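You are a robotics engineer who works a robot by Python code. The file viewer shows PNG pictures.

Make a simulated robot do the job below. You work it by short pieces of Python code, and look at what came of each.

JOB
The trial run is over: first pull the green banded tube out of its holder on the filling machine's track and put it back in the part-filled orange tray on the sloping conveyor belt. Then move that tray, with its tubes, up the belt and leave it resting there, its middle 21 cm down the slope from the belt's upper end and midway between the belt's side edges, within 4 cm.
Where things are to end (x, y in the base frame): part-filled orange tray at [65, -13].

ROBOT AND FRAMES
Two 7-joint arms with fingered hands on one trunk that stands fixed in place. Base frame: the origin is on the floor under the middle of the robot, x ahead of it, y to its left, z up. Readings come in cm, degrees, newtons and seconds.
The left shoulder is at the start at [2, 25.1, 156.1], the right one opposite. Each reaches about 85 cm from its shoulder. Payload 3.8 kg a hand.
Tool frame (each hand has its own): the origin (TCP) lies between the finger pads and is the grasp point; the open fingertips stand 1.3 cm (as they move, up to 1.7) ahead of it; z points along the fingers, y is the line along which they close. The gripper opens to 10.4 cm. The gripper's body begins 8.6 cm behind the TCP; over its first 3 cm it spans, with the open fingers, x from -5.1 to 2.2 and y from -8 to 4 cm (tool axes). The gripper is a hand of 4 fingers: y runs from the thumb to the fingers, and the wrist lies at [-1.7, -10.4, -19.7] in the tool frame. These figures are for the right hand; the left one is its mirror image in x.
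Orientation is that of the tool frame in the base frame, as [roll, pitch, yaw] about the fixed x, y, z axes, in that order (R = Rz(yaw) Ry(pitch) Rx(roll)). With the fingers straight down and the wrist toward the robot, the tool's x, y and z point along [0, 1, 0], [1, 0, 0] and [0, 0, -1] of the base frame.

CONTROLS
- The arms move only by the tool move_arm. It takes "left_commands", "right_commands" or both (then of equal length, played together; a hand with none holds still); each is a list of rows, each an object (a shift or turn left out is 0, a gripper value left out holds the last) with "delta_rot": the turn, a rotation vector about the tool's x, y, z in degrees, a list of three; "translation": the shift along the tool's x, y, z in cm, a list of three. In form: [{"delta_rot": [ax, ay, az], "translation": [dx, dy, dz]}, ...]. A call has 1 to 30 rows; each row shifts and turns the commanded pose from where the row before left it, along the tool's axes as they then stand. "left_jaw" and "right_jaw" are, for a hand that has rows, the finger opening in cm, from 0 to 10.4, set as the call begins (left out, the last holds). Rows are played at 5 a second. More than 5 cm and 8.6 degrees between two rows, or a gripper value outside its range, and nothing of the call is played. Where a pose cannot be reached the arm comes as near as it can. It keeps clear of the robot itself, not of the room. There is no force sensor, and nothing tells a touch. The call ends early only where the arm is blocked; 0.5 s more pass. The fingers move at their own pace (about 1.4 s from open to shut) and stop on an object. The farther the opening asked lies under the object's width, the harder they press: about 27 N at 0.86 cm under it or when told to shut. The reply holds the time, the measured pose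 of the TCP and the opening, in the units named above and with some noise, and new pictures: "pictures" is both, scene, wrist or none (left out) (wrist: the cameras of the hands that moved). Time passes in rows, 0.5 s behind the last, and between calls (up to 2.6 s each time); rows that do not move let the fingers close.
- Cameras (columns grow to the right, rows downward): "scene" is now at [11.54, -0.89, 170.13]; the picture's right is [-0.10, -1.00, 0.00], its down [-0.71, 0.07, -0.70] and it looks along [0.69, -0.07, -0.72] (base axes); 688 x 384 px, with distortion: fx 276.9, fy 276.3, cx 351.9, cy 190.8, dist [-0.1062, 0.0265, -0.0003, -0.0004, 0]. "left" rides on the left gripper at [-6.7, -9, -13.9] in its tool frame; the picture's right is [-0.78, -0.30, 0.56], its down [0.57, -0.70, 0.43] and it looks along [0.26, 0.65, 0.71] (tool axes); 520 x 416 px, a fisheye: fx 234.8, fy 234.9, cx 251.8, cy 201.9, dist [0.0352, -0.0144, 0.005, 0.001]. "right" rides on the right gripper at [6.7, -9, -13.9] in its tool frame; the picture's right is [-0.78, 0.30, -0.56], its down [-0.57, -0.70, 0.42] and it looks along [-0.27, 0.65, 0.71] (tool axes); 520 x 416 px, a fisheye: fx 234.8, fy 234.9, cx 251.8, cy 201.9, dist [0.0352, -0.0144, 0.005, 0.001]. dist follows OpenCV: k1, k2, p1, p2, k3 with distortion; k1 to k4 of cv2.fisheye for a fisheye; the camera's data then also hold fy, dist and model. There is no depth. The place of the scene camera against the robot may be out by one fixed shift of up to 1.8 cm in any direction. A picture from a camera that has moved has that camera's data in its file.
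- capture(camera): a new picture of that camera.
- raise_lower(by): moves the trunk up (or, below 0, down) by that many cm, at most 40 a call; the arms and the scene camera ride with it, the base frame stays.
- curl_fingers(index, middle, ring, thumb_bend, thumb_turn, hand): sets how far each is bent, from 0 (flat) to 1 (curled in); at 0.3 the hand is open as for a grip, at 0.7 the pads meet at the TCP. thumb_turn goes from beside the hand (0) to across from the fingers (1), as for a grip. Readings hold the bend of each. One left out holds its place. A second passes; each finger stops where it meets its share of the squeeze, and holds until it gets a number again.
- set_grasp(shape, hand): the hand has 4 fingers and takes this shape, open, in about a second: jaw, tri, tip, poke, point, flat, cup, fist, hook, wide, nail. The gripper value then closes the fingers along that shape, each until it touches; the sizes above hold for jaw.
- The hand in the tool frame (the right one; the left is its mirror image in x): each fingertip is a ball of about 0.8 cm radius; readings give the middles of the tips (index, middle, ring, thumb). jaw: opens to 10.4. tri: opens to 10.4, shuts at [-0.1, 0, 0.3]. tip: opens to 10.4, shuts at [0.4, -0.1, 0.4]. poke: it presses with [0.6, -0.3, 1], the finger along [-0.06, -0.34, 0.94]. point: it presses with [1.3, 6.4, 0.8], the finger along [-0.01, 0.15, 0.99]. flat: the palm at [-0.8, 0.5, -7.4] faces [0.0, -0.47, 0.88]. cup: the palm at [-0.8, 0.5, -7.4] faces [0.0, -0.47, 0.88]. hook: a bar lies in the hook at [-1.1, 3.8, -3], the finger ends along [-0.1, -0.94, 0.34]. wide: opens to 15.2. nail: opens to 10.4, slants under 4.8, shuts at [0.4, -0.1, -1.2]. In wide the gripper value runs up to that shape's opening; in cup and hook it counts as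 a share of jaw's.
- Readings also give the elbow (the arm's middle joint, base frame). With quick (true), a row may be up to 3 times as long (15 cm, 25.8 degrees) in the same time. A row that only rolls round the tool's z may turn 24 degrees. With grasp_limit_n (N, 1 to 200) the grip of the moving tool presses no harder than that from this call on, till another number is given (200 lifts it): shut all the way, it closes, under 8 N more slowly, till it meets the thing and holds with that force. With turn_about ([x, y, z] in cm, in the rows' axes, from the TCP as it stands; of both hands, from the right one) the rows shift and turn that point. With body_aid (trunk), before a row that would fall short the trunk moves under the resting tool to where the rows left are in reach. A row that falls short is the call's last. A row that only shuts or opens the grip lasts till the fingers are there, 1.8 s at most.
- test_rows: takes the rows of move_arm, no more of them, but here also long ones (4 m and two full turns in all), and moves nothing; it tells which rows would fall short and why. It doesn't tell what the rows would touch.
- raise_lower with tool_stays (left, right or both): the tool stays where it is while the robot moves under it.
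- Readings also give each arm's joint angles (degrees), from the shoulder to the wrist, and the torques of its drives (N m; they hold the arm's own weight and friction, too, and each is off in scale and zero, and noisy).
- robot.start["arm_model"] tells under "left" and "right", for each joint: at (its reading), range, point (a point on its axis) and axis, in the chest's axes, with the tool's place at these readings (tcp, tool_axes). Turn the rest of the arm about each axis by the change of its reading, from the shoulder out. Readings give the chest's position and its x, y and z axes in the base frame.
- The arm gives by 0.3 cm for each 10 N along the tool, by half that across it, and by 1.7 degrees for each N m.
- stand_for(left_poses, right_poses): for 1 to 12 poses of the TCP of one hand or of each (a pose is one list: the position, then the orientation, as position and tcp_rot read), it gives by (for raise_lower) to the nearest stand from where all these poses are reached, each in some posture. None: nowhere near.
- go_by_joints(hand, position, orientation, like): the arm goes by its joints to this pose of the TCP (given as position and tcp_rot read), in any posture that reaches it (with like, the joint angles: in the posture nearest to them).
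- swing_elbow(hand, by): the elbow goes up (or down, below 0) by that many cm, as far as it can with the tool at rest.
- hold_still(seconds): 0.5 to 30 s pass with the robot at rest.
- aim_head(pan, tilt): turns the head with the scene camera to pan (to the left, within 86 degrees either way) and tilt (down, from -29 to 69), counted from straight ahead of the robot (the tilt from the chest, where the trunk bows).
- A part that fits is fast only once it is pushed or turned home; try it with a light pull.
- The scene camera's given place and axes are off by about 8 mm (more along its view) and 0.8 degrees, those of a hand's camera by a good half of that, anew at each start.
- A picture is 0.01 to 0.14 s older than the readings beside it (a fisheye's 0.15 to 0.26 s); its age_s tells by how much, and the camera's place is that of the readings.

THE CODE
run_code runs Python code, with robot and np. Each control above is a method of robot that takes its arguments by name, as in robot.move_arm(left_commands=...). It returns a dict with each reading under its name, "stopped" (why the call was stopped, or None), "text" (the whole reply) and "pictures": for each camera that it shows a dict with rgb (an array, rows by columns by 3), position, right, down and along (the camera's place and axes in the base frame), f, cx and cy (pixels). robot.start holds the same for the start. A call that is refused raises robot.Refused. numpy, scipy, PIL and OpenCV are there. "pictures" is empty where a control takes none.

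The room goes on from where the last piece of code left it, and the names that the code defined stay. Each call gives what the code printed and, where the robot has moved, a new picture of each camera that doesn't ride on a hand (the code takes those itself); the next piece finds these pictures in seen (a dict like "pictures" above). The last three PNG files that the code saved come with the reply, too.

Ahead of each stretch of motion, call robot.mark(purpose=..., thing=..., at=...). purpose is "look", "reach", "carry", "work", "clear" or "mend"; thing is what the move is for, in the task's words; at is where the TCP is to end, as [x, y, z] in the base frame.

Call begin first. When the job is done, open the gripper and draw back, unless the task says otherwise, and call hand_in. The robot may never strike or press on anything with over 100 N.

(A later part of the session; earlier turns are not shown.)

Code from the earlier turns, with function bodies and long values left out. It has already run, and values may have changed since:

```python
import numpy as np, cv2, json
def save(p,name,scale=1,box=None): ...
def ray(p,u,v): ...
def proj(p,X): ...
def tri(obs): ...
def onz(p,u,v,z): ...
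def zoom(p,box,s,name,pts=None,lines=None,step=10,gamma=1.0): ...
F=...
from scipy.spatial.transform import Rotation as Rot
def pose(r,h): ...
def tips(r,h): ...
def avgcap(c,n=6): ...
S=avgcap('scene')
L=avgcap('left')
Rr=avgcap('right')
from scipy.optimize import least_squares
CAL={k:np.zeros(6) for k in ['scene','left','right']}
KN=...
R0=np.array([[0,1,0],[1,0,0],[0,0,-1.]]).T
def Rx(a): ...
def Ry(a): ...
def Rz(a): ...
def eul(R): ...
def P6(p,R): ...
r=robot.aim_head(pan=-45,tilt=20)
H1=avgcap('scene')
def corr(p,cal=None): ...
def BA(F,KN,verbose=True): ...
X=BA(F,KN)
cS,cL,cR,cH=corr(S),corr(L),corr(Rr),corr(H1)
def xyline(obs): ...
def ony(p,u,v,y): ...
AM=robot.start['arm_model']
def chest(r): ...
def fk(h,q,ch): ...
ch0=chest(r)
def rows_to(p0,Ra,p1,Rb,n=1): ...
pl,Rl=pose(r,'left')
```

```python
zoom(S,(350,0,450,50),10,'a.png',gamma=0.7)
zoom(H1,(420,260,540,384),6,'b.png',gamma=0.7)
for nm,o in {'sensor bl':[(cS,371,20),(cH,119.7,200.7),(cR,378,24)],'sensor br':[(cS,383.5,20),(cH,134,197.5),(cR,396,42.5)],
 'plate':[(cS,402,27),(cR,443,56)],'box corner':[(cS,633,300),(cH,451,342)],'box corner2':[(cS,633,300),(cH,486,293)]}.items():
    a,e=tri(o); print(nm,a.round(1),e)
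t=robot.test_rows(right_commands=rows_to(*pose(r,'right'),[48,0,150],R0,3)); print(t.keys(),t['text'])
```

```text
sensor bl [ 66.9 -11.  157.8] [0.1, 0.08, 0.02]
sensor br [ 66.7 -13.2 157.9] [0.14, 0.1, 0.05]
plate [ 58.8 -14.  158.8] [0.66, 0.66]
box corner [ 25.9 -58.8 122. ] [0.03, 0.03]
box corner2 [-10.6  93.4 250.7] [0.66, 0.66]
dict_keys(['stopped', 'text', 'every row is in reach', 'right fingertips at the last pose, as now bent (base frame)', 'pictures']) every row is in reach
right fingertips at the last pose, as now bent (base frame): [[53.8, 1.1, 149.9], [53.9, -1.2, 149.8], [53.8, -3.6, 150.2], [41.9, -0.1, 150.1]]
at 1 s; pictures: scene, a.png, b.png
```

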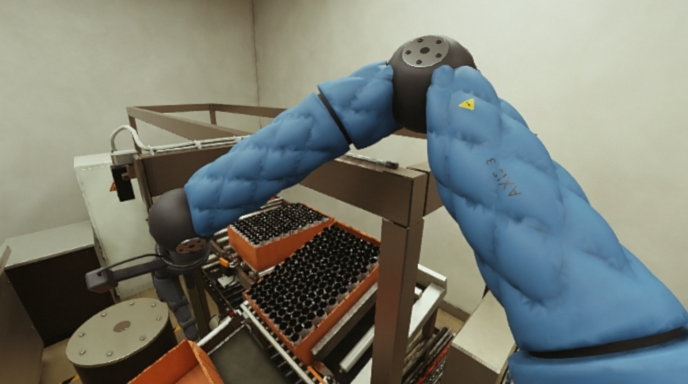

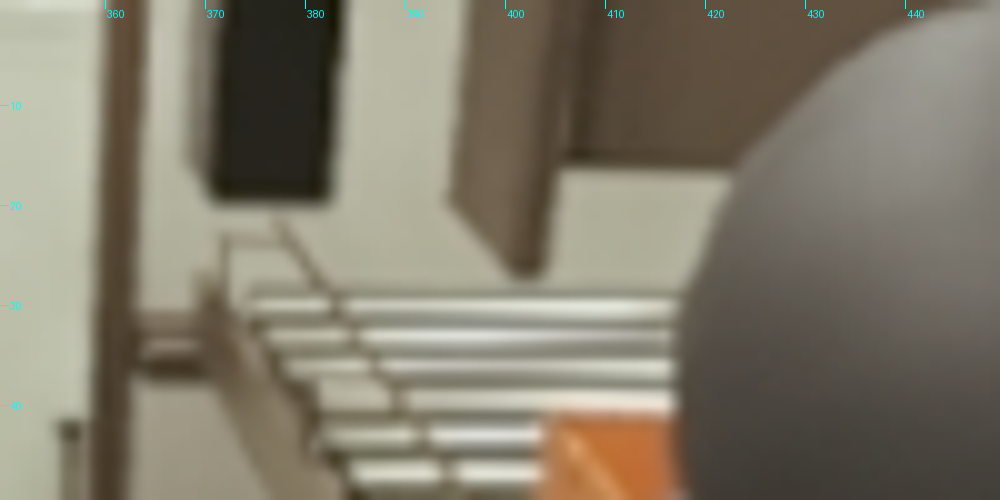

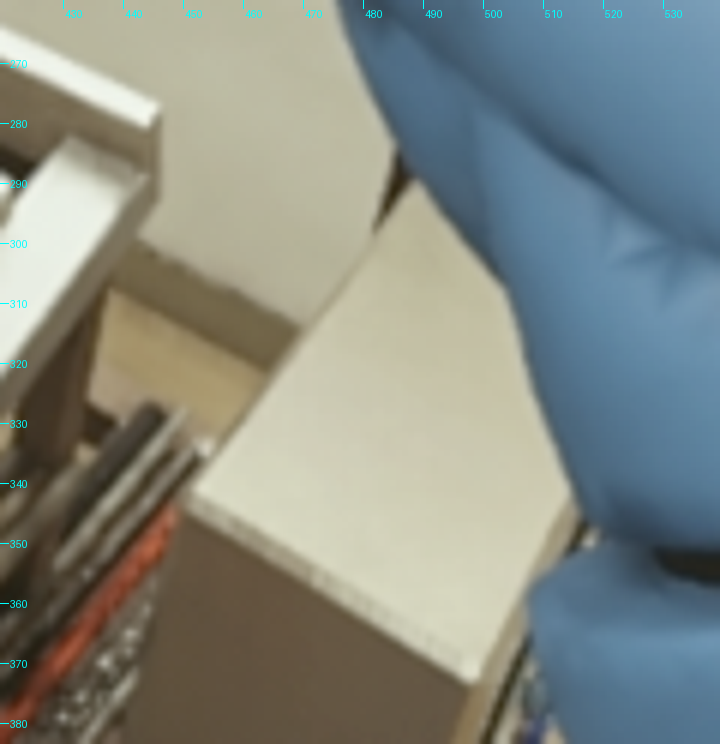

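```python
BOX=np.array([[26,30,-38.5,-34.2,0,166.5],[26,265,-38,-33.3,159.3,166.8],[26,30,-100,-34,159.3,166.8],[58,68,-34,-13,157.5,169],[66,72,-15,-10,157,172],
 [33,83,-33,25,60,108],[50,78,-30,21,60,115.5],[35,82,-75,-32,60,122],[8,26,-100,-58.5,90,122.5]])
def fkfast(h,Q):
    m=AM[h]; Q=np.atleast_2d(Q); n=len(Q); Rm=np.tile(np.eye(3),(n,1,1)); t=np.zeros((n,3)); pts=[]
    for i in range(7):
        p=np.array(m['point'][i]); a=np.array(m['axis'][i]); a=a/np.linalg.norm(a)
        pts.append(Rm@p+t)
        Ri=Rot.from_rotvec(np.radians(Q[:,i]-m['at'][i])[:,None]*a).as_matrix()
        t=t+np.einsum('nij,nj->ni',Rm,p-Ri@p); Rm=Rm@Ri
    tcp=Rm@np.array(m['tcp'])+t; T=Rm@np.array(m['tool_axes']).T
    c=ch0[0]
    return tcp+c,T,np.stack(pts,1)+c
def spheres(h,Q):
    tcp,T,pts=fkfast(h,Q); s=1 if h=='right' else -1
    sh,el,wr=pts[:,1],pts[:,3],pts[:,5]; C=[];rad=[]
    for f in [.4,.6,.8,1.]: C.append(sh+(el-sh)*f); rad.append(6. if f<1 else 5.5)
    for f in [.2,.4,.6,.8,1.]: C.append(el+(wr-el)*f); rad.append(5.)
    for p,rr in [([-1.7,-6,-14],4.5),([-1.2,-1,-9],5),([-1.2,5,-5],4),([-1.2,6,-1],3),([0,-6,-5],2.5),([0,-6,0],1.5),([6.7,-9,-13.9],2.5)]:
        p=np.array(p)*[s,1,1]; C.append(tcp+T@p); rad.append(rr)
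    return np.stack(C,1),np.array(rad),tcp,T,pts
def boxd(C,B):
    lo=B[:,0::2];hi=B[:,1::2]
    d=np.maximum(np.maximum(lo-C[...,None,:],C[...,None,:]-hi),0); return np.linalg.norm(d,axis=-1)
SELF=np.array([[-10,11,-16,16,100,160],[-8,14,-9,9,160,183]])
q0=np.array(r['right_joint angles']); RNG=np.array(AM['right']['range'])
CL,radL,_,_,_=spheres('left',np.array(r['left_joint angles']))
def evalq(q1,drop=25,n=24):
    Q=q0+(q1-q0)*np.linspace(0,1,n)[:,None]
    C,rad,tcp,T,pts=spheres('right',Q)
    cl=(boxd(C,BOX).min(-1)-rad).min(1)
    sl=(boxd(C[:,2:],SELF).min(-1)-rad[2:]).min(1)
    ll=(np.linalg.norm(C[:,:,None]-CL[0][None,None],axis=-1)-rad[:,None]-radL).min((1,2))
    Cd=C[-1][None]-np.linspace(0,drop,8)[:,None,None]*[0,0,1]
    cd=(boxd(Cd,BOX).min(-1)-rad).min()
    u=tcp[-1]-tcp[0]; s=np.clip((tcp-tcp[0])@u/(u@u),0,1); dev=np.linalg.norm(tcp-tcp[0]-s[:,None]*u,axis=1).max()
    sink=min(tcp[0,2],tcp[-1,2])-tcp[:,2].min()
    return cl,sl,ll,cd,dev,sink,tcp,T,pts,Cd[-1],rad
print(evalq(q0+1)[:4])
from scipy.optimize import minimize
look=np.array([63,8,103.])
def cost(q1,mode):
    cl,sl,ll,cd,dev,sink,tcp,T,pts,Cd,rad=evalq(q1)
    need=np.minimum(cl[0]-0.3+np.linspace(0,12,len(cl)),5.5)
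    c=(np.maximum(need-cl,0)**2).sum()*3+(np.maximum(3-sl,0)**2).sum()+(np.maximum(8-ll,0)**2).sum()+10*max(6-cd,0)**2+max(dev-12,0)**2+3*max(sink-1,0)**2
    # stay out of the left hand's work space once lowered
    W=np.array([[42,80,-1,60,95,135.]]); c+=(np.maximum(5-(boxd(Cd,W)[:,0]-rad),0)**2).sum()
    cam=tcp[-1]+T[-1]@[6.7,-9,-13.9]-[0,0,25]; ax=T[-1]@[-0.27,0.65,0.71]; rt=T[-1]@[-.78,.3,-.56]
    d=look-cam; d/=np.linalg.norm(d); want=ax*0.85-rt*0.5; want/=np.linalg.norm(want)
    c+=0.004*np.degrees(np.arccos(np.clip(d@want,-1,1)))**2
    c+=2e-4*((q1-q0)**2).sum()
    return c
rng=np.random.default_rng(0); sols=[]
for i in range(24):
    qi=np.clip(q0+rng.normal(0,50,7),RNG[:,0]+12,RNG[:,1]-12)
    if i%2: qi[:4]=[rng.uniform(0,60),rng.uniform(0,20),rng.uniform(-60,0),rng.uniform(80,130)]
    s=minimize(cost,qi,args=(0,),bounds=list(zip(RNG[:,0]+6,RNG[:,1]-6)),method='L-BFGS-B',options={'maxiter':80,'eps':1e-3})
    sols.append((s.fun,s.x))
sols.sort(key=lambda a:a[0])
for f,q in sols[:24:2]:
    cl,sl,ll,cd,dev,sink,tcp,T,pts,Cd,rad=evalq(q)
    print(round(f,1),q.round(0),'cl',cl.min().round(1),cl[6:].min().round(1),'self',sl.min().round(1),'cd',cd.round(1),'dev',dev.round(1),'tcp',tcp[-1].round(0),eul(T[-1]).round(0),'el',pts[-1,3].round(0),'wr',pts[-1,5].round(0))
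```

```text
(array([1.5253377 , 1.54507897, 1.55065695, 1.55226513, 1.55397123,
       1.55577489, 1.55767576, 1.55967346, 1.56176764, 1.56395793,
       1.56624394, 1.56862531, 1.57110164, 1.57367255, 1.57633766,
       1.57909655, 1.58194884, 1.58489413, 1.587932  , 1.59106204,
       1.59428384, 1.59759699, 1.60100106, 1.60449564]), array([17.36653978, 17.37801324, 17.38948984, 17.40096957, 17.41245241,
       17.42393834, 17.43542736, 17.44691943, 17.45841454, 17.46991269,
       17.48141384, 17.49291798, 17.5044251 , 17.51593518, 17.52744819,
       17.53896413, 17.55048298, 17.56200472, 17.57352933, 17.58505679,
       17.5965871 , 17.60812023, 17.61965616, 17.63119488]), array([27.79053866, 27.79185791, 27.79335164, 27.79501997, 27.79686303,
       27.79888095, 27.80107383, 27.80344181, 27.80598498, 27.80870345,
       27.81159732, 27.81466668, 27.81791163, 27.82133225, 27.82492863,
       27.82870084, 27.83264896, 27.83677304, 27.84107317, 27.84554939,
       27.85020176, 27.85503034, 27.86003515, 27.86521626]), np.float64(-4.243417891957559))
1.1 [ 160.   11. -141.  125.  113.  -39.  135.] cl 1.5 4.4 self 8.7 cd 6.0 dev 1.5 tcp [ 40.  -7. 148.] [-163.  -22.   42.] el [ 15. -29. 185.] wr [ 30. -11. 168.]
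1.5 [ 164.   16. -140.  128.  118.  -42.  149.] cl 1.5 4.4 self 8.5 cd 6.2 dev 1.9 tcp [ 39.  -9. 150.] [-153.  -25.   21.] el [ 13. -32. 186.] wr [ 29. -12. 170.]
1.8 [ 162.   20. -126.  138.   53.  -22.   23.] cl 1.5 4.4 self 2.9 cd 6.7 dev 2.8 tcp [ 36.   0. 155.] [-150.   56. -140.] el [ 13. -34. 185.] wr [ 22. -10. 169.]
1.8 [ 162.   20. -126.  138.   53.  -22.   23.] cl 1.5 4.4 self 2.9 cd 6.7 dev 2.8 tcp [ 36.   0. 155.] [-150.   56. -140.] el [ 13. -34. 185.] wr [ 22. -10. 169.]
2.3 [ 161.   25. -118.  132.   86.  -26.   -6.] cl 1.5 4.4 self 3.0 cd 6.1 dev 1.7 tcp [ 36.   1. 159.] [-154.   55. -146.] el [ 13. -36. 184.] wr [ 22. -10. 174.]
6.1 [ 156.    5. -110.  101.  137.  -47.  -39.] cl 1.5 4.3 self 2.6 cd 7.1 dev 2.9 tcp [ 34.   9. 162.] [-156.   32. -152.] el [ 16. -26. 185.] wr [ 25.   3. 181.]
10.3 [ 143.  -10.  -34.   65.   83. -108.  -43.] cl 1.4 4.2 self 2.8 cd 11.1 dev 12.3 tcp [ 24.   8. 191.] [-144.   54. -135.] el [ 19. -18. 183.] wr [  9.  -2. 206.]
27.2 [137. -17. -69.  67. 130. -98. 151.] cl 1.5 3.6 self 1.6 cd 13.5 dev 11.4 tcp [ 18.  22. 169.] [-135.   -6.   38.] el [ 22. -13. 179.] wr [ 19.  14. 190.]
853.5 [  37.  -17.  -11.  123.   74. -109.   68.] cl -2.6 -1.3 self 1.9 cd 4.6 dev 17.5 tcp [ 27.   6. 156.] [-153.  -73.  111.] el [ 23. -15. 133.] wr [ 35. -14. 161.]
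1130.9 [  -8.  -17.  -26.   65.  125. -103.  146.] cl -3.5 -1.4 self -5.5 cd 5.9 dev 8.6 tcp [ 20.  14. 129.] [30. 33. 98.] el [  0. -15. 125.] wr [ 21.   1. 111.]
1153.5 [ -16.  -17.  -13.   72.   88. -109.   71.] cl -3.9 -1.2 self -5.5 cd 5.7 dev 12.1 tcp [ 13.  11. 122.] [-26.   4.  29.] el [ -4. -15. 126.] wr [ 19.  -6. 109.]
2239.4 [-60.  91. -72. 138. 101.  74.  82.] cl -5.5 -5.0 self -0.5 cd 4.3 dev 24.8 tcp [ -1. -34. 120.] [-120.  -20.  -42.] el [  1. -58. 154.] wr [-14. -38. 137.]
at 1 s; pictures: none, as the robot has not moved
```

```python
BOX2=BOX.copy(); BOX2[0,0]=12; BOX2[1,0]=12; BOX2[2,0]=12
eye=np.array([14,-1,145.]); tg=np.array([[52,18,104],[76,18,104],[52,-28,117],[76,-28,117],[64,-5,110],[76,-5,112],[60,9,105.]])
def segd(C,a,b):
    u=b-a; s=np.clip((C-a)@u/(u@u),0,1); return np.linalg.norm(C-a-s[:,None]*u,axis=1)
def cost(q1,mode):
    cl,sl,ll,cd,dev,sink,tcp,T,pts,Cd,rad=evalq(q1)
    need=np.minimum(cl[0]-0.3+np.linspace(0,12,len(cl)),5.5)
    c=(np.maximum(need-cl,0)**2).sum()*3+(np.maximum(6-sl,0)**2).sum()+(np.maximum(8-ll,0)**2).sum()+10*max(6-cd,0)**2+max(dev-8,0)**2+3*max(sink-1,0)**2
    Cs=Cd[None]+np.linspace(0,25,8)[:,None,None]*[0,0,1]
    c+=5*(np.maximum(3.5-(boxd(Cs,BOX2).min(-1)-rad),0)**2).max(0).sum()
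    W=np.array([[42,80,-1,60,95,135.]]); c+=(np.maximum(5-(boxd(Cd,W)[:,0]-rad),0)**2).sum()
    for t_ in tg: c+=0.1*(np.maximum(rad+1-segd(Cd,eye,t_),0)**2).sum()
    cam=tcp[-1]+T[-1]@[6.7,-9,-13.9]-[0,0,25]; ax=T[-1]@[-0.27,0.65,0.71]; rt=T[-1]@[-.78,.3,-.56]
    d=look-cam; d/=np.linalg.norm(d); want=ax*0.85-rt*0.5; want/=np.linalg.norm(want)
    c+=0.004*np.degrees(np.arccos(np.clip(d@want,-1,1)))**2
    c+=2e-4*((q1-q0)**2).sum()
    return c
sols=[]
for i in range(12):
    qi=np.clip(np.array([150,0,-135,95,100,-50,100])+rng.normal(0,20,7),RNG[:,0]+12,RNG[:,1]-12)
    s=minimize(cost,qi,args=(0,),bounds=list(zip(RNG[:,0]+9,RNG[:,1]-9)),method='L-BFGS-B',options={'maxiter':120,'eps':1e-3})
    sols.append((s.fun,s.x))
sols.sort(key=lambda a:a[0])
for f,q in sols[:8]:
    cl,sl,ll,cd,dev,sink,tcp,T,pts,Cd,rad=evalq(q)
    print(round(f,1),q.round(0),'cl',cl.min().round(1),cl[6:].min().round(1),'self',sl.min().round(1),'cd',cd.round(1),'dev',dev.round(1),'tcp',tcp[-1].round(0),eul(T[-1]).round(0),'el',pts[-1,3].round(0),'wr',pts[-1,5].round(0))
```

```text
5.2 [ 161.    1. -138.  109.  155.  -62.  134.] cl 1.5 4.8 self 5.4 cd 9.5 dev 1.5 tcp [ 36.  -3. 150.] [-152.   -3.   10.] el [ 15. -24. 186.] wr [ 33.  -4. 173.]
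5.4 [ 158.    0. -138.  122.  116.  -50.  118.] cl 1.5 4.5 self 5.4 cd 6.0 dev 2.5 tcp [ 38.  -8. 145.] [-174.   -1.   58.] el [ 16. -23. 185.] wr [ 30.  -5. 165.]
5.4 [ 158.    0. -138.  122.  116.  -50.  118.] cl 1.5 4.5 self 5.4 cd 6.0 dev 2.5 tcp [ 38.  -8. 145.] [-174.   -1.   58.] el [ 16. -23. 185.] wr [ 30.  -5. 165.]
5.4 [ 158.    0. -138.  122.  116.  -50.  118.] cl 1.5 4.5 self 5.4 cd 6.0 dev 2.5 tcp [ 38.  -8. 145.] [-174.   -1.   58.] el [ 16. -23. 185.] wr [ 30.  -5. 165.]
5.4 [ 158.    0. -138.  122.  116.  -50.  118.] cl 1.5 4.5 self 5.4 cd 6.0 dev 2.5 tcp [ 38.  -8. 145.] [-174.   -1.   58.] el [ 16. -23. 185.] wr [ 30.  -5. 165.]
7.3 [ 155.   -0. -138.  130.   76.  -59.  141.] cl 1.5 4.2 self 5.1 cd 6.0 dev 1.6 tcp [ 43. -10. 146.] [160.  -1.  71.] el [ 17. -23. 184.] wr [ 27.  -7. 161.]
7.6 [ 154.    0. -125.  102.  155.  -61.  163.] cl 1.5 4.1 self 5.1 cd 7.8 dev 3.1 tcp [ 35.   6. 153.] [-140.   -3.   -9.] el [ 18. -23. 184.] wr [ 31.   1. 174.]
8.6 [ 161.    0. -138.  102.  147.    7.  -57.] cl 1.5 4.3 self 5.8 cd 9.5 dev 2.5 tcp [ 50.  10. 166.] [ 179.   66. -172.] el [ 15. -23. 186.] wr [ 34.  -4. 176.]
at 1 s; pictures: none, as the robot has not moved
```

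```python
def ik(h,p,R,qi,w=None,ch=None):
    rg=np.array(AM[h]['range']); ch=ch or ch0
    def res(q):
        a,T,pts=fk(h,q,ch)
        out=[a-p,Rot.from_matrix(R.T@T).as_rotvec(degrees=True)*0.5,(q-qi)*(0.002 if w is None else w)]
        return np.concatenate(out)
    s=least_squares(res,np.clip(qi,rg[:,0]+1,rg[:,1]-1),bounds=(rg[:,0],rg[:,1])); return s.x,np.abs(s.fun[:6]).max()
for p in [[44,-5,170],[44,-4,165],[45,-5,162],[43,-3,160]]:
  for yaw in [0,15]:
    Rp=Rz(yaw)@R0
    q,e=ik('right',np.array(p,float),Rp,np.array([155,0,-136,90,100,-60,100.]),w=np.array([.002,.002,.1,.002,.002,.002,.002]))
    cl,sl,ll,cd,dev,sink,tcp,T,pts,Cd,rad=evalq(q)
    print(p,yaw,q.round(0),round(e,2),'cl',cl.min().round(1),cl[6:].min().round(1),'self',sl.min().round(1),'cd',cd.round(1),'dev',dev.round(1),'el',pts[-1,3].round(0),'wr',pts[-1,5].round(0),'view',min((segd(Cd,eye,t_)-rad).min() for t_ in tg).round(1))
```

```text
[44, -5, 170] 0 [ 167.    6. -136.   85.  140.  -63.   50.] 0.0 cl -4.0 -4.0 self 7.4 cd 7.3 dev 4.1 el [ 11. -26. 187.] wr [ 33.  -7. 190.] view 9.4
[44, -5, 170] 15 [ 166.   10. -136.   86.  144.  -58.   33.] 0.0 cl -3.7 -3.7 self 9.6 cd 7.9 dev 3.6 el [ 12. -29. 187.] wr [ 34.  -9. 190.] view 9.0
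[44, -4, 165] 0 [ 166.    5. -136.   94.  136.  -56.   57.] 0.0 cl -2.8 -2.8 self 6.5 cd 7.9 dev 2.9 el [ 12. -26. 187.] wr [ 33.  -6. 185.] view 5.7
[44, -4, 165] 15 [ 165.   10. -136.   95.  139.  -50.   40.] 0.0 cl -2.3 -2.3 self 8.9 cd 7.6 dev 2.4 el [ 12. -29. 186.] wr [ 34.  -8. 185.] view 5.7
[45, -5, 162] 0 [ 163.    8. -136.   98.  130.  -53.   61.] 0.0 cl -2.1 -2.1 self 7.9 cd 6.5 dev 2.2 el [ 13. -27. 186.] wr [ 34.  -7. 182.] view 3.9
[45, -5, 162] 15 [ 162.   12. -136.   99.  133.  -47.   44.] 0.0 cl -1.5 -1.5 self 10.3 cd 5.8 dev 1.7 el [ 14. -30. 186.] wr [ 35.  -9. 182.] view 4.0
[43, -3, 160] 0 [ 165.    4. -136.  102.  131.  -50.   66.] 0.0 cl -0.5 -0.5 self 5.4 cd 9.3 dev 2.1 el [ 12. -26. 187.] wr [ 32.  -5. 180.] view 0.7
[43, -3, 160] 15 [ 164.    9. -136.  103.  133.  -43.   49.] 0.0 cl 0.1 0.1 self 8.0 cd 7.8 dev 1.6 el [ 13. -28. 186.] wr [ 33.  -7. 180.] view 1.5
at 1 s; pictures: none, as the robot has not moved
```

```python
res_=[]
for x in [34,37,40]:
 for y in [-4,-1,2]:
  for z in [156,160,165]:
   for yaw,pit in [(0,0),(15,0),(30,0),(15,15),(0,15),(-15,15)]:
    Rp=Rz(yaw)@Ry(pit)@R0; p=[x,y,z]
    q,e=ik('right',np.array(p,float),Rp,np.array([155,0,-136,90,100,-60,100.]),w=np.array([.002,.002,.1,.002,.002,.002,.002]))
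    cl,sl,ll,cd,dev,sink,tcp,T,pts,Cd,rad=evalq(q)
    v=min((segd(Cd,eye,t_)-rad).min() for t_ in tg)
    if e<0.1 and cl[4:].min()>2.5 and sl.min()>3 and q[0]<166: res_.append((v,p,yaw,pit,q.round(0),cl[4:].min().round(1),sl.min().round(1),cd.round(1),pts[-1,3].round(0),pts[-1,5].round(0)))
for a in sorted(res_,key=lambda a:-a[0])[:15]: print(a)
```

```text
(np.float64(0.2952194694127135), [40, -4, 156], 30, 0, array([ 163.,   16., -136.,  115.,  129.,  -33.,   39.]), np.float64(2.6), np.float64(9.7), np.float64(5.4), array([ 13., -32., 185.]), array([ 32., -11., 176.]))
(np.float64(-0.033190786017596174), [40, -1, 156], 30, 0, array([ 163.,   10., -136.,  112.,  135.,  -31.,   38.]), np.float64(2.9), np.float64(7.6), np.float64(7.5), array([ 13., -29., 186.]), array([ 32.,  -8., 176.]))
(np.float64(-0.1915229756067558), [40, 2, 156], 30, 0, array([ 164.,    4., -136.,  108.,  141.,  -30.,   37.]), np.float64(3.2), np.float64(5.4), np.float64(9.7), array([ 13., -25., 186.]), array([ 32.,  -5., 176.]))
(np.float64(-1.3287289662893649), [37, -1, 156], 15, 15, array([ 164.,    3., -136.,  104.,  151.,  -50.,   41.]), np.float64(2.5), np.float64(5.0), np.float64(10.2), array([ 13., -25., 186.]), array([ 33.,  -4., 178.]))
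at 1 s; pictures: none, as the robot has not moved
```

```python
def cost(q1,mode):
    cl,sl,ll,cd,dev,sink,tcp,T,pts,Cd,rad=evalq(q1)
    need=np.minimum(cl[0]-0.3+np.linspace(0,12,len(cl)),4)
    c=(np.maximum(need-cl,0)**2).sum()*3+(np.maximum(6-sl,0)**2).sum()+(np.maximum(8-ll,0)**2).sum()+10*max(6-cd,0)**2+max(dev-8,0)**2+3*max(sink-1,0)**2
    Cs=Cd[None]+np.linspace(0,25,8)[:,None,None]*[0,0,1]
    c+=5*(np.maximum(3-(boxd(Cs,BOX2).min(-1)-rad),0)**2).max(0).sum()
    W=np.array([[38,80,-1,60,95,133.]]); c+=(np.maximum(7-(boxd(Cd,W)[:,0]-rad),0)**2).sum()
    for t_ in tg: c+=0.5*(np.maximum(rad+2-segd(Cd,eye,t_),0)**2).sum()
    cam=tcp[-1]+T[-1]@[6.7,-9,-13.9]-[0,0,25]; ax=T[-1]@[-0.27,0.65,0.71]; rt=T[-1]@[-.78,.3,-.56]
    d=look-cam; d/=np.linalg.norm(d); want=ax*0.85-rt*0.5; want/=np.linalg.norm(want)
    c+=0.003*np.degrees(np.arccos(np.clip(d@want,-1,1)))**2
    c+=2e-4*((q1-q0)**2).sum()
    return c
sols=[]
for i in range(20):
    qi=np.clip(np.array([155,0,-135,85,110,-50,80])+rng.normal(0,1,7)*[8,8,10,20,40,40,60],RNG[:,0]+12,RNG[:,1]-12)
    s=minimize(cost,qi,args=(0,),bounds=list(zip(RNG[:,0]+7,RNG[:,1]-7)),method='L-BFGS-B',options={'maxiter':120,'eps':1e-3})
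    sols.append((s.fun,s.x))
sols.sort(key=lambda a:a[0])
for f,q in sols[:14]:
    cl,sl,ll,cd,dev,sink,tcp,T,pts,Cd,rad=evalq(q)
    print(round(f,1),q.round(0),'cl',cl[4:].min().round(1),'self',sl.min().round(1),'cd',cd.round(1),'dev',dev.round(1),'tcp',tcp[-1].round(0),eul(T[-1]).round(0),'el',pts[-1,3].round(0),'wr',pts[-1,5].round(0),'view',min((segd(Cd,eye,t_)-rad).min() for t_ in tg).round(1))
```

```text
7.5 [ 163.    2. -138.  103.  151.    3.  -57.] cl 3.1 self 5.6 cd 9.9 dev 2.4 tcp [ 49.   8. 166.] [ 178.   63. -175.] el [ 14. -24. 186.] wr [ 34.  -4. 177.] view 4.4
7.5 [ 163.    2. -138.  103.  151.    3.  -57.] cl 3.1 self 5.6 cd 9.9 dev 2.4 tcp [ 49.   8. 166.] [ 178.   63. -175.] el [ 14. -24. 186.] wr [ 34.  -4. 177.] view 4.4
7.5 [ 163.    2. -138.  103.  151.    3.  -57.] cl 3.1 self 5.6 cd 9.9 dev 2.4 tcp [ 49.   8. 166.] [ 178.   63. -175.] el [ 14. -24. 186.] wr [ 34.  -4. 177.] view 4.4
7.5 [ 163.    2. -138.  103.  151.    3.  -57.] cl 3.1 self 5.6 cd 9.9 dev 2.4 tcp [ 49.   8. 166.] [ 178.   63. -175.] el [ 14. -24. 186.] wr [ 34.  -4. 177.] view 4.4
7.5 [ 163.    2. -138.  103.  151.    3.  -57.] cl 3.1 self 5.6 cd 9.9 dev 2.4 tcp [ 49.   8. 166.] [ 178.   63. -175.] el [ 14. -24. 186.] wr [ 34.  -4. 177.] view 4.4
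7.5 [ 163.    2. -138.  103.  151.    3.  -57.] cl 3.1 self 5.6 cd 9.9 dev 2.4 tcp [ 49.   8. 166.] [ 178.   63. -175.] el [ 14. -24. 186.] wr [ 34.  -4. 177.] view 4.4
7.5 [ 163.    2. -138.  103.  151.    3.  -57.] cl 3.1 self 5.6 cd 9.9 dev 2.4 tcp [ 49.   8. 166.] [ 178.   63. -175.] el [ 14. -24. 186.] wr [ 34.  -4. 177.] view 4.4
7.5 [ 163.    2. -138.  103.  151.    3.  -57.] cl 3.1 self 5.6 cd 9.9 dev 2.4 tcp [ 49.   8. 166.] [ 178.   63. -175.] el [ 14. -24. 186.] wr [ 34.  -4. 177.] view 4.4
12.2 [ 163.    2. -140.  105.  157.    6.   68.] cl 3.2 self 5.8 cd 9.9 dev 2.9 tcp [ 46.  12. 167.] [164. -53. 105.] el [ 14. -24. 186.] wr [ 34.  -5. 175.] view 8.4
12.2 [ 163.    2. -140.  105.  157.    6.   68.] cl 3.2 self 5.8 cd 9.9 dev 2.9 tcp [ 46.  12. 167.] [164. -53. 105.] el [ 14. -24. 186.] wr [ 34.  -5. 175.] view 8.4
12.2 [ 163.    2. -140.  105.  157.    6.   68.] cl 3.2 self 5.8 cd 9.9 dev 2.9 tcp [ 46.  12. 167.] [164. -53. 105.] el [ 14. -24. 186.] wr [ 34.  -5. 175.] view 8.4
12.2 [ 163.    2. -140.  105.  157.    6.   68.] cl 3.2 self 5.8 cd 9.9 dev 2.9 tcp [ 46.  12. 167.] [164. -53. 105.] el [ 14. -24. 186.] wr [ 34.  -5. 175.] view 8.4
12.2 [ 163.    2. -140.  105.  157.    6.   68.] cl 3.2 self 5.8 cd 9.9 dev 2.9 tcp [ 46.  12. 167.] [164. -53. 105.] el [ 14. -24. 186.] wr [ 34.  -5. 175.] view 8.4
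13.0 [ 146.   -4. -107.   87.  157.  -67.  165.] cl 2.8 self 4.9 cd 8.6 dev 5.7 tcp [ 29.  17. 159.] [-128.    5.   -0.] el [ 21. -20. 182.] wr [ 29.   8. 180.] view 1.4
at 1 s; pictures: none, as the robot has not moved
```

```python
def cost(q1,mode):
    cl,sl,ll,cd,dev,sink,tcp,T,pts,Cd,rad=evalq(q1)
    need=np.minimum(cl[0]-0.3+np.linspace(0,12,len(cl)),3.5)
    c=(np.maximum(need-cl,0)**2).sum()*3+(np.maximum(5-sl,0)**2).sum()+(np.maximum(8-ll,0)**2).sum()+10*max(6-cd,0)**2+max(dev-10,0)**2+3*max(sink-1,0)**2
    Cs=Cd[None]+np.linspace(0,25,8)[:,None,None]*[0,0,1]
    c+=5*(np.maximum(3-(boxd(Cs,BOX2).min(-1)-rad),0)**2).max(0).sum()
    W=np.array([[46,80,-2,60,95,145.],[20,80,15,60,95,145.]]); c+=(np.maximum(5-(boxd(Cd,W).min(1)-rad),0)**2).sum()
    for t_ in tg: c+=0.5*(np.maximum(rad+2-segd(Cd,eye,t_),0)**2).sum()
    cam=tcp[-1]+T[-1]@[6.7,-9,-13.9]-[0,0,25]; ax=T[-1]@[-0.27,0.65,0.71]; rt=T[-1]@[-.78,.3,-.56]
    d=look-cam; d/=np.linalg.norm(d); want=ax*0.85-rt*0.5; want/=np.linalg.norm(want)
    c+=0.002*np.degrees(np.arccos(np.clip(d@want,-1,1)))**2
    c+=2e-4*((q1-q0)**2).sum()
    return c
sols=[]
for i in range(30):
    qi=np.clip(np.array([155,0,-130,80,110,-50,80])+rng.normal(0,1,7)*[8,10,15,35,50,40,80],RNG[:,0]+12,RNG[:,1]-12)
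    s=minimize(cost,qi,args=(0,),bounds=list(zip(RNG[:,0]+6,RNG[:,1]-6)),method='L-BFGS-B',options={'maxiter':120,'eps':1e-3})
    sols.append((s.fun,s.x))
sols.sort(key=lambda a:a[0]); last=-1
for f,q in sols:
    if abs(f-last)<0.05: continue
    last=f
    cl,sl,ll,cd,dev,sink,tcp,T,pts,Cd,rad=evalq(q)
    print(round(f,1),q.round(0),'cl',cl[4:].min().round(1),'self',sl.min().round(1),'cd',cd.round(1),'dev',dev.round(1),'tcp',tcp[-1].round(0),eul(T[-1]).round(0),'el',pts[-1,3].round(0),'wr',pts[-1,5].round(0),'view',min((segd(Cd,eye,t_)-rad).min() for t_ in tg).round(1))
```

```text
7.1 [ 164.    2. -139.  102.  158.  -63.   96.] cl 3.2 self 5.5 cd 10.3 dev 1.6 tcp [ 36.  -2. 156.] [-151.   -5.   43.] el [ 13. -24. 186.] wr [ 34.  -5. 178.] view 0.2
10.5 [ 164.    3. -131.   99.  158.  -48.  -61.] cl 2.9 self 4.2 cd 10.3 dev 1.9 tcp [ 39.   0. 160.] [-149.   25. -155.] el [ 13. -25. 187.] wr [ 32.  -2. 180.] view 0.6
11.6 [144.   1. -51.  75. 107. -82. -72.] cl 2.8 self 4.8 cd 6.0 dev 9.8 tcp [ 23.  13. 190.] [-115.   53.  -81.] el [ 20. -24. 183.] wr [ 12.  -2. 203.] view 15.4
11.8 [ 149.    3. -103.   88.  119.  -15.  -46.] cl 2.9 self 4.4 cd 6.0 dev 4.5 tcp [ 38.  23. 176.] [ 180.   70. -150.] el [ 19. -24. 183.] wr [ 28.   5. 185.] view 11.1
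11.9 [ 149.    3. -104.   89.  117.  -12.  -44.] cl 2.9 self 4.5 cd 6.0 dev 4.6 tcp [ 38.  23. 176.] [ 176.   71. -153.] el [ 19. -24. 183.] wr [ 28.   5. 184.] view 10.9
12.5 [140.  -1. -44.  72.  84. -89. -42.] cl 2.7 self 4.8 cd 6.5 dev 10.4 tcp [ 28.  10. 193.] [-152.   67. -140.] el [ 21. -22. 182.] wr [ 13.  -3. 203.] view 14.3
14.1 [ 161.    3. -128.  100.  158.  -48.   14.] cl 3.0 self 4.1 cd 9.4 dev 2.1 tcp [ 34.   4. 158.] [-166.   -1.  135.] el [ 14. -24. 186.] wr [ 31.  -1. 179.] view 0.2
14.8 [ 152.    1. -141.  114.  157.  -61.  166.] cl 3.0 self 8.5 cd 6.0 dev 1.8 tcp [ 34.  -7. 143.] [-156.    4.  -25.] el [ 19. -24. 184.] wr [ 34.  -6. 165.] view -0.8
15.2 [ 164.    3. -129.  104.  157.  -42.   13.] cl 3.3 self 3.7 cd 10.1 dev 1.9 tcp [ 34.   4. 157.] [-170.    1.  136.] el [ 13. -25. 186.] wr [ 30.  -2. 178.] view 0.4
15.3 [ 164.    2. -135.  102.  158.   19.   76.] cl 2.9 self 4.6 cd 10.4 dev 4.6 tcp [ 43.  17. 178.] [133. -68. 136.] el [ 13. -24. 186.] wr [ 32.  -3. 179.] view 10.4
15.4 [ 163.    3. -132.  105.  158.  -41.  166.] cl 3.2 self 4.2 cd 10.1 dev 1.8 tcp [ 41.   7. 159.] [-120.  -12.  -22.] el [ 13. -25. 186.] wr [ 31.  -2. 177.] view -0.9
15.8 [ 160.    2. -129.   99.  158.  -62.   40.] cl 3.1 self 4.8 cd 8.9 dev 2.1 tcp [ 32.   2. 156.] [-152.   -2.  107.] el [ 15. -24. 186.] wr [ 32.  -1. 178.] view 0.0
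16.1 [148.   3. -97.  82. 139. -18.  11.] cl 2.8 self 4.5 cd 6.0 dev 6.5 tcp [ 31.  25. 180.] [140.  -2. 165.] el [ 20. -24. 183.] wr [ 27.   5. 188.] view 14.5
16.8 [ 150.    3. -107.   90.  144.   -8.   72.] cl 2.9 self 4.6 cd 6.2 dev 5.7 tcp [ 31.  26. 177.] [159. -62. 134.] el [ 19. -24. 184.] wr [ 29.   4. 183.] view 11.9
17.4 [ 150.    3. -108.  100.  121.  -71.   39.] cl 2.8 self 4.0 cd 5.9 dev 3.7 tcp [ 34.   3. 157.] [-162.   20.  135.] el [ 19. -24. 183.] wr [ 27.   4. 178.] view -0.5
17.4 [145.   2. -91.  83. 127. -37.  72.] cl 2.7 self 4.1 cd 5.9 dev 7.6 tcp [ 28.  25. 177.] [168. -44. 131.] el [ 21. -23. 182.] wr [ 25.   6. 188.] view 13.8
17.6 [ 149.    3. -106.   91.  132.   -8.   86.] cl 2.9 self 4.6 cd 6.0 dev 6.3 tcp [ 31.  26. 178.] [161. -65. 132.] el [ 19. -24. 183.] wr [ 28.   5. 183.] view 11.6
20.3 [143.   1. -83.  78. 158. -47. 163.] cl 2.6 self 4.2 cd 5.9 dev 9.8 tcp [ 22.  26. 184.] [-83.  -0.  10.] el [ 21. -23. 182.] wr [ 24.   5. 192.] view 14.6
20.9 [145.   2. -89.  80. 149. -36. 142.] cl 2.7 self 4.2 cd 6.0 dev 8.6 tcp [ 26.  27. 184.] [-83. -30.  13.] el [ 21. -23. 183.] wr [ 25.   5. 190.] view 14.9
21.1 [141.   1. -76.  77. 139. -56. 132.] cl 2.5 self 4.1 cd 5.9 dev 10.2 tcp [ 21.  24. 183.] [-103.  -37.   36.] el [ 22. -23. 182.] wr [ 23.   5. 193.] view 14.2
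23.5 [ 131.  -17.   22.   28.   26. -109.  128.] cl 2.8 self 5.0 cd 10.1 dev 10.8 tcp [ 46.   5. 195.] [-93. -26.  -6.] el [ 24. -17. 178.] wr [ 38. -13. 205.] view 9.6
29.2 [ 148.  -10. -133.  102.  152.  -69.  118.] cl 2.9 self 4.5 cd 5.9 dev 1.7 tcp [ 32.   0. 143.] [-156.   13.   33.] el [ 20. -18. 182.] wr [ 34.   3. 165.] view -1.4
32.5 [ 148.   -8. -139.  138.   89. -100.  162.] cl 2.7 self 3.8 cd 5.8 dev 4.9 tcp [ 38. -23. 149.] [132.   5.  39.] el [ 21. -19. 182.] wr [ 23.  -7. 154.] view -1.8
32.8 [ 162.    3. -127.  115.  120.  -28.   41.] cl 3.6 self 3.1 cd 9.4 dev 2.6 tcp [ 36.   5. 154.] [178.  12. 138.] el [ 14. -25. 186.] wr [ 27.  -2. 173.] view 0.2
at 1 s; pictures: none, as the robot has not moved
```

```python
qp=np.array([162,3,-139,106,150,-60,100.])
cl,sl,ll,cd,dev,sink,tcp,T,pts,Cd,rad=evalq(qp)
print(cl.round(1),sl.min(),cd,dev,sink,tcp[-1],eul(T[-1]),pts[-1,3],pts[-1,5])
assert cl[3:].min()>2 and cl.min()>1.2
pp,Tp,_=fk('right',qp,ch0)
robot.mark(purpose='clear',thing='right arm off the guard frame, so the trunk can go down',at=[float(v) for v in pp])
r=robot.go_by_joints(hand='right',position=[float(v) for v in pp],orientation=[float(v) for v in eul(Tp)],like=[float(v) for v in qp])
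print(r['text'])
```

```text
[ 1.5  2.   2.6  3.1  3.5  3.7  3.9  3.9  3.9  3.9  4.1  4.4  4.8  5.3
  5.9  6.5  7.2  8.   8.9  9.7 10.6 11.6 12.6 13.6] 6.4590855789691375 8.997486852382146 1.335084738896919 0.0 [ 37.28827276  -3.98902007 153.07863529] [-155.30395601   -4.46181758   43.68081516] [ 14.13038596 -24.97597528 186.02479771] [ 33.94058491  -5.41314237 175.094291  ]
t: 3.8
left_position: [51.04, 31.1, 133.84]
left_tcp_rot: [-179.9, 0.1, 90.0]
left_grip_width: 10.37
left_shape: jaw
left_bend: [0.3, 0.3, 0.3, 0.3, 0.98]
left_fingertips: [[-1.2, 5.87, 0.27], [1.14, 6.04, 0.39], [3.49, 6.06, -0.03], [-0.05, -6.02, 0.1]]
left_joint angles: [37.8, 44.8, -23.2, 113.3, 40.8, -92.1, 32.5]
left_joint torques: [12.61, 7.41, 5.53, 1.93, -0.43, 0.69, 0.12]
left_elbow: [18.69, 47.24, 138.99]
right_position: [37.26, -3.99, 153.05]
right_tcp_rot: [-155.2, -4.0, 43.6]
right_grip_width: 10.36
right_shape: jaw
right_bend: [0.3, 0.3, 0.3, 0.3, 0.98]
right_fingertips: [[1.16, 5.89, 0.2], [-1.06, 5.95, 0.45], [-3.51, 6.03, -0.07], [0.06, -5.98, 0.09]]
right_joint angles: [148.2, 15.3, -121.3, 106.7, 129.8, -73.0, 116.7]
right_joint torques: [7.74, 2.34, 2.06, -3.67, -0.33, -0.08, 0.02]
right_elbow: [20.26, -31.43, 182.14]
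trunk travel left (down, up): [-71.1, 4.5]
chest position: [0.43, 0.12, 156.02]
chest axes: [[1.0, 0.0, -0.0029], [0.0, 1.0, -0.0008], [0.0029, 0.0008, 1.0]]
head pan, tilt: [-44.9, 20.0]
at 4 s; pictures: scene
```

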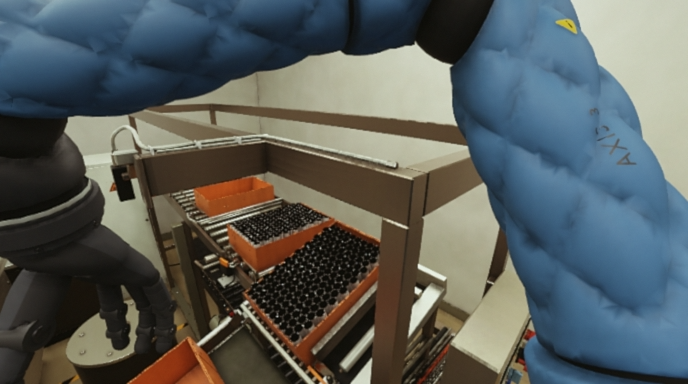

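```python
robot.mark(purpose='reach',thing='green banded tube',at=[51.0,31.1,122.0])
r=robot.raise_lower(by=-11,tool_stays='right')
print(r['text'])
```

```text
t: 6.0
left_position: [51.24, 31.08, 123.07]
left_tcp_rot: [-179.8, 0.1, 90.0]
left_grip_width: 10.37
left_shape: jaw
left_bend: [0.3, 0.3, 0.3, 0.3, 0.98]
left_fingertips: [[-1.2, 5.87, 0.27], [1.14, 6.04, 0.39], [3.49, 6.06, -0.03], [-0.05, -6.02, 0.1]]
left_joint angles: [36.9, 43.1, -20.9, 113.5, 39.5, -93.5, 30.9]
left_joint torques: [12.68, 6.65, 5.29, 2.11, -0.48, 0.79, 0.04]
left_elbow: [19.09, 46.22, 127.23]
right_position: [37.19, -4.04, 152.97]
right_tcp_rot: [-155.2, -4.0, 43.6]
right_grip_width: 10.36
right_shape: jaw
right_bend: [0.3, 0.3, 0.3, 0.3, 0.98]
right_fingertips: [[1.16, 5.89, 0.2], [-1.06, 5.95, 0.45], [-3.51, 6.03, -0.07], [0.06, -5.98, 0.09]]
right_joint angles: [153.7, 14.8, -116.3, 91.1, 136.8, -89.1, 107.6]
right_joint torques: [7.34, 1.98, 1.9, -3.65, -0.36, 0.05, 0.09]
right_elbow: [17.77, -30.83, 172.92]
trunk travel left (down, up): [-60.1, 15.5]
chest position: [0.65, 0.21, 145.01]
chest axes: [[1.0, 0.0, -0.0081], [0.0, 1.0, -0.0008], [0.0081, 0.0008, 1.0]]
head pan, tilt: [-44.9, 20.0]
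at 6 s; pictures: scene
```

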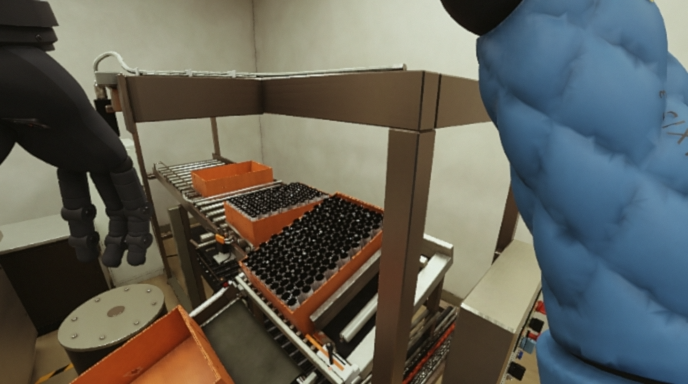

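```python
H2=avgcap('scene'); H2['cam']='scene'; cH2=corr(H2)
print(tri([(cH,412,177),(cH2,425,70.5)]),tri([(cH,407,228),(cH2,420.5,132)]))
ch1=chest(r); pl,Rl=pose(r,'left')
for roll,yaw,pit in [(20,0,0),(25,0,0),(20,10,0),(25,8,-5),(20,0,-8),(30,0,0)]:
    Rg=Rz(yaw)@Ry(pit)@Rx(roll)@R0
    w=np.array([68.4,51.6,101.8])+Rg@[1.7,-10.4,-19.7]
    t=robot.test_rows(left_commands=rows_to(pl,Rl,[68.4,51.6,101.8],Rg,4))['text'].split('\n')[0]
    print(roll,yaw,pit,Rg[:,2].round(2),w.round(1),[round(np.linalg.norm(w-[2.2,25.2,145-d]),1) for d in (10,14,18)],t)
zoom(H2,(340,40,520,200),5,'a.png')
```

```text
(array([ 26.37307712, -34.99688295, 166.35717306]), [0.1, 0.1]) (array([ 26.01134423, -34.48966577, 160.40856425]), [0.14, 0.14])
20 0 0 [ 0.    0.34 -0.94] [ 58.   46.5 120.9] [np.float64(61.4), np.float64(60.6), np.float64(60.0)] left hand would fall short: row 4 (row 4: the arm is stretched; short by 2.2 cm and 1.0 degrees; the last pose is in reach with the trunk moved by -5.0 cm; with body_aid the robot looks for a place from which the rows are in reach)
25 0 0 [ 0.    0.42 -0.91] [ 58.   44.8 120.4] [np.float64(60.9), np.float64(60.1), np.float64(59.5)] left hand would fall short: row 4 (row 4: the arm is stretched; short by 1.8 cm and 1.0 degrees; the last pose is in reach with the trunk moved by -5.0 cm; with body_aid the robot looks for a place from which the rows are in reach)
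20 10 0 [-0.06  0.34 -0.94] [ 59.1  44.7 120.9] [np.float64(61.7), np.float64(61.0), np.float64(60.4)] left hand would fall short: row 4 (row 4: the arm is stretched; short by 2.5 cm and 2.0 degrees; the last pose is in reach with the trunk moved by -10.0 cm; with body_aid the robot looks for a place from which the rows are in reach)
25 8 -5 [ 0.02  0.43 -0.9 ] [ 57.5  43.2 119.4] [np.float64(60.2), np.float64(59.3), np.float64(58.6)] left hand would fall short: row 4 (row 4: the arm is stretched; short by 1.2 cm and 1.0 degrees; the last pose is in reach with the trunk moved by -15.0 cm; with body_aid the robot looks for a place from which the rows are in reach)
20 0 -8 [ 0.13  0.34 -0.93] [ 55.4  46.5 119.3] [np.float64(59.5), np.float64(58.5), np.float64(57.9)] left hand would fall short: row 4 (row 4: the arm is stretched; short by 0.3 cm and 0.0 degrees; the last pose is in reach with the trunk moved by -15.0 cm; with body_aid the robot looks for a place from which the rows are in reach)
30 0 0 [ 0.    0.5  -0.87] [ 58.   43.2 119.7] [np.float64(60.6), np.float64(59.7), np.float64(59.1)] left hand would fall short: row 4 (row 4: the arm is stretched; short by 1.6 cm and 1.0 degrees; the last pose is in reach with the trunk moved by -5.0 cm; with body_aid the robot looks for a place from which the rows are in reach)
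at 6 s; pictures: scene, a.png
```

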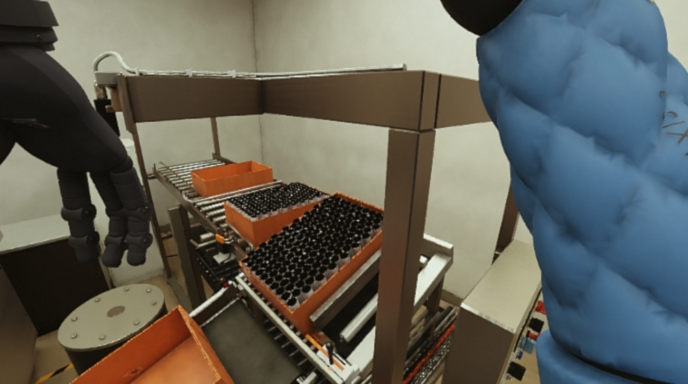

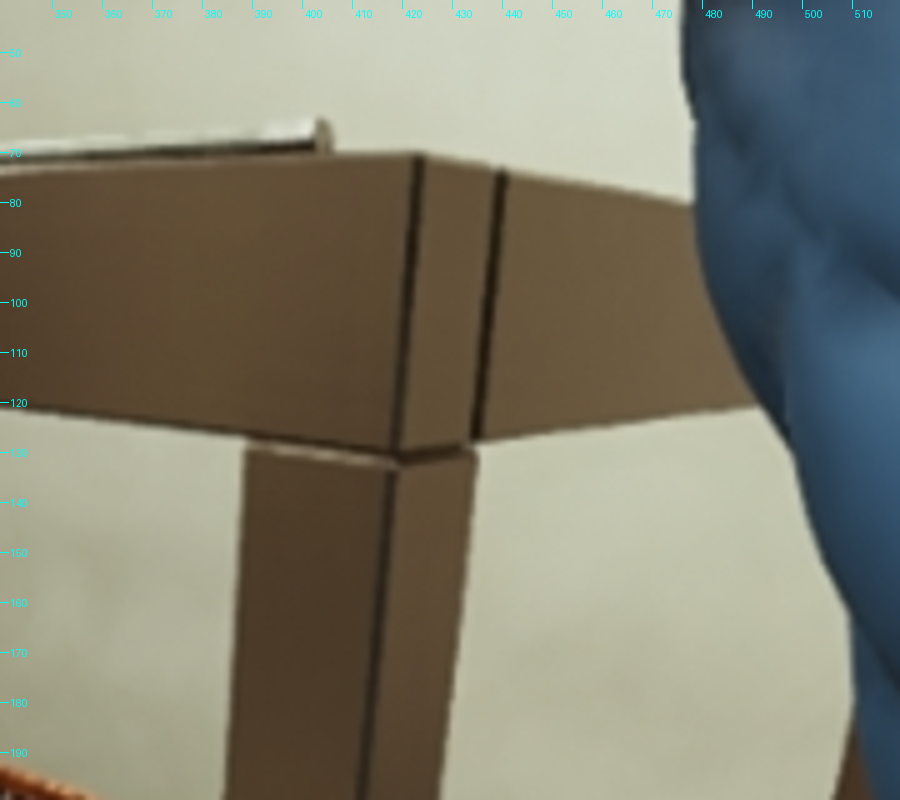

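```python
for h in ['left','right']:
    q=np.array(r[h+'_joint angles']); p_,R_=pose(r,h)
    for d in [4,8,13]:
        chd=(ch1[0]-[0,0,d],ch1[1]); q,e=ik(h,p_,R_,q,ch=chd); print(h,d,q.round(0),round(e,2),fk(h,q,chd)[2][3].round(1))
robot.mark(purpose='reach',thing='green banded tube',at=[51.2,31.1,123.0])
r=robot.raise_lower(by=-8,tool_stays='both')
print(r['text'])
```

```text
left 4 [ 43.  42. -21. 112.  42. -99.  30.] 0.0 [ 20.9  46.1 124.9]
left 8 [  49.   42.  -21.  112.   45. -104.   30.] 0.0 [ 22.7  45.8 122.8]
left 13 [  57.   40.  -21.  109.   47. -110.   30.] 0.0 [ 25.   45.2 120.6]
right 4 [ 154.   13. -115.   83.  138.  -95.  104.] 0.0 [ 17.4 -29.6 169.3]
right 8 [ 155.   10. -114.   74.  139. -102.  100.] 0.0 [ 17.  -28.2 165.7]
right 13 [ 155.    6. -114.   59.  139. -110.   94.] 0.0 [ 16.9 -25.5 161. ]
t: 7.9
left_position: [51.21, 31.08, 123.09]
left_tcp_rot: [-179.9, 0.1, 90.1]
left_grip_width: 10.37
left_shape: jaw
left_bend: [0.3, 0.3, 0.3, 0.3, 0.98]
left_fingertips: [[-1.2, 5.87, 0.27], [1.14, 6.04, 0.39], [3.49, 6.06, -0.03], [-0.05, -6.02, 0.1]]
left_joint angles: [48.7, 42.2, -19.7, 113.8, 45.0, -104.5, 31.2]
left_joint torques: [13.23, 6.3, 5.22, 1.7, -0.44, 0.81, 0.12]
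left_elbow: [22.92, 46.07, 122.86]
right_position: [37.07, -3.99, 153.0]
right_tcp_rot: [-155.2, -4.1, 43.6]
right_grip_width: 10.36
right_shape: jaw
right_bend: [0.3, 0.3, 0.3, 0.3, 0.98]
right_fingertips: [[1.16, 5.89, 0.2], [-1.06, 5.95, 0.45], [-3.51, 6.03, -0.07], [0.06, -5.98, 0.09]]
right_joint angles: [156.8, 11.2, -113.9, 75.5, 139.5, -101.2, 101.3]
right_joint torques: [6.61, 3.01, 1.28, -3.5, -0.39, 0.07, 0.08]
right_elbow: [17.08, -28.54, 166.44]
trunk travel left (down, up): [-52.1, 23.5]
chest position: [0.86, 0.1, 137.26]
chest axes: [[0.9998, 0.0, -0.02], [0.0, 1.0, -0.0008], [0.02, 0.0008, 0.9998]]
head pan, tilt: [-44.9, 20.0]
at 8 s; pictures: scene
```

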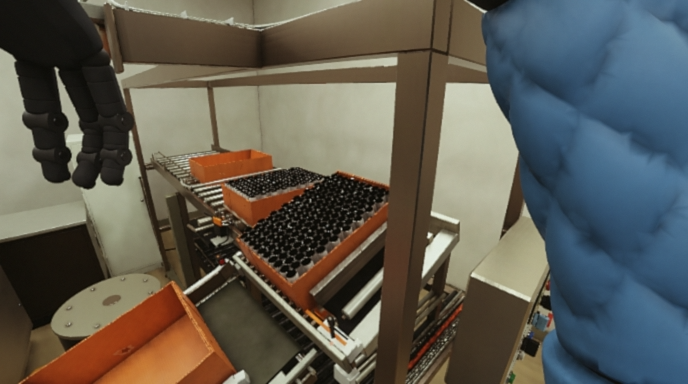

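```python
robot.mark(purpose='reach',thing='green banded tube',at=[51.2,31.1,117.0])
r=robot.raise_lower(by=-6,tool_stays='right')
print(r['stopped'],r['right_elbow'],r['right_joint angles'],r['chest position'])
robot.mark(purpose='look',thing='green banded tube and orange tray',at=[51.2,31.1,117.0])
r=robot.aim_head(pan=12,tilt=33)
print(r['text'])
S3=avgcap('scene');S3['cam']='scene';L3=avgcap('left');L3['cam']='left';R3=avgcap('right');R3['cam']='right'
r3=r
pts=[X[k] for k in X]
zoom(corr(S3),(0,0,688,384),2,'a.png',step=50,pts=pts)
zoom(corr(L3),(0,0,520,416),2,'b.png',step=50,pts=pts)
zoom(corr(R3),(0,0,520,416),2,'c.png',step=50,pts=pts)
```

```text
None [17.58, -25.73, 160.48] [158.7, 5.9, -112.4, 58.9, 139.7, -112.1, 95.2] [1.51, 0.16, 131.15]
t: 11.1
left_position: [51.01, 31.02, 117.0]
left_tcp_rot: [-179.9, 0.1, 90.1]
left_grip_width: 10.37
left_shape: jaw
left_bend: [0.3, 0.3, 0.3, 0.3, 0.98]
left_fingertips: [[-1.2, 5.87, 0.27], [1.14, 6.04, 0.39], [3.49, 6.06, -0.03], [-0.05, -6.02, 0.1]]
left_joint angles: [48.9, 42.6, -18.9, 115.4, 45.3, -105.3, 31.6]
left_joint torques: [12.84, 5.91, 4.93, 1.39, -0.45, 0.74, 0.11]
left_elbow: [23.3, 46.58, 116.62]
right_position: [37.33, -4.11, 152.91]
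right_tcp_rot: [-155.2, -4.0, 43.6]
right_grip_width: 10.36
right_shape: jaw
right_bend: [0.3, 0.3, 0.3, 0.3, 0.98]
right_fingertips: [[1.16, 5.89, 0.2], [-1.06, 5.95, 0.45], [-3.51, 6.03, -0.07], [0.06, -5.98, 0.09]]
right_joint angles: [158.6, 5.9, -112.4, 58.9, 139.7, -112.1, 95.2]
right_joint torques: [6.83, 3.21, 1.04, -3.29, -0.29, 0.04, 0.05]
right_elbow: [17.58, -25.73, 160.48]
trunk travel left (down, up): [-46.1, 29.5]
chest position: [1.54, 0.16, 131.14]
chest axes: [[0.9993, 0.0, -0.0379], [0.0, 1.0, -0.0009], [0.0379, 0.0009, 0.9993]]
head pan, tilt: [11.9, 32.9]
at 11 s; pictures: scene, a.png, b.png, c.png
```

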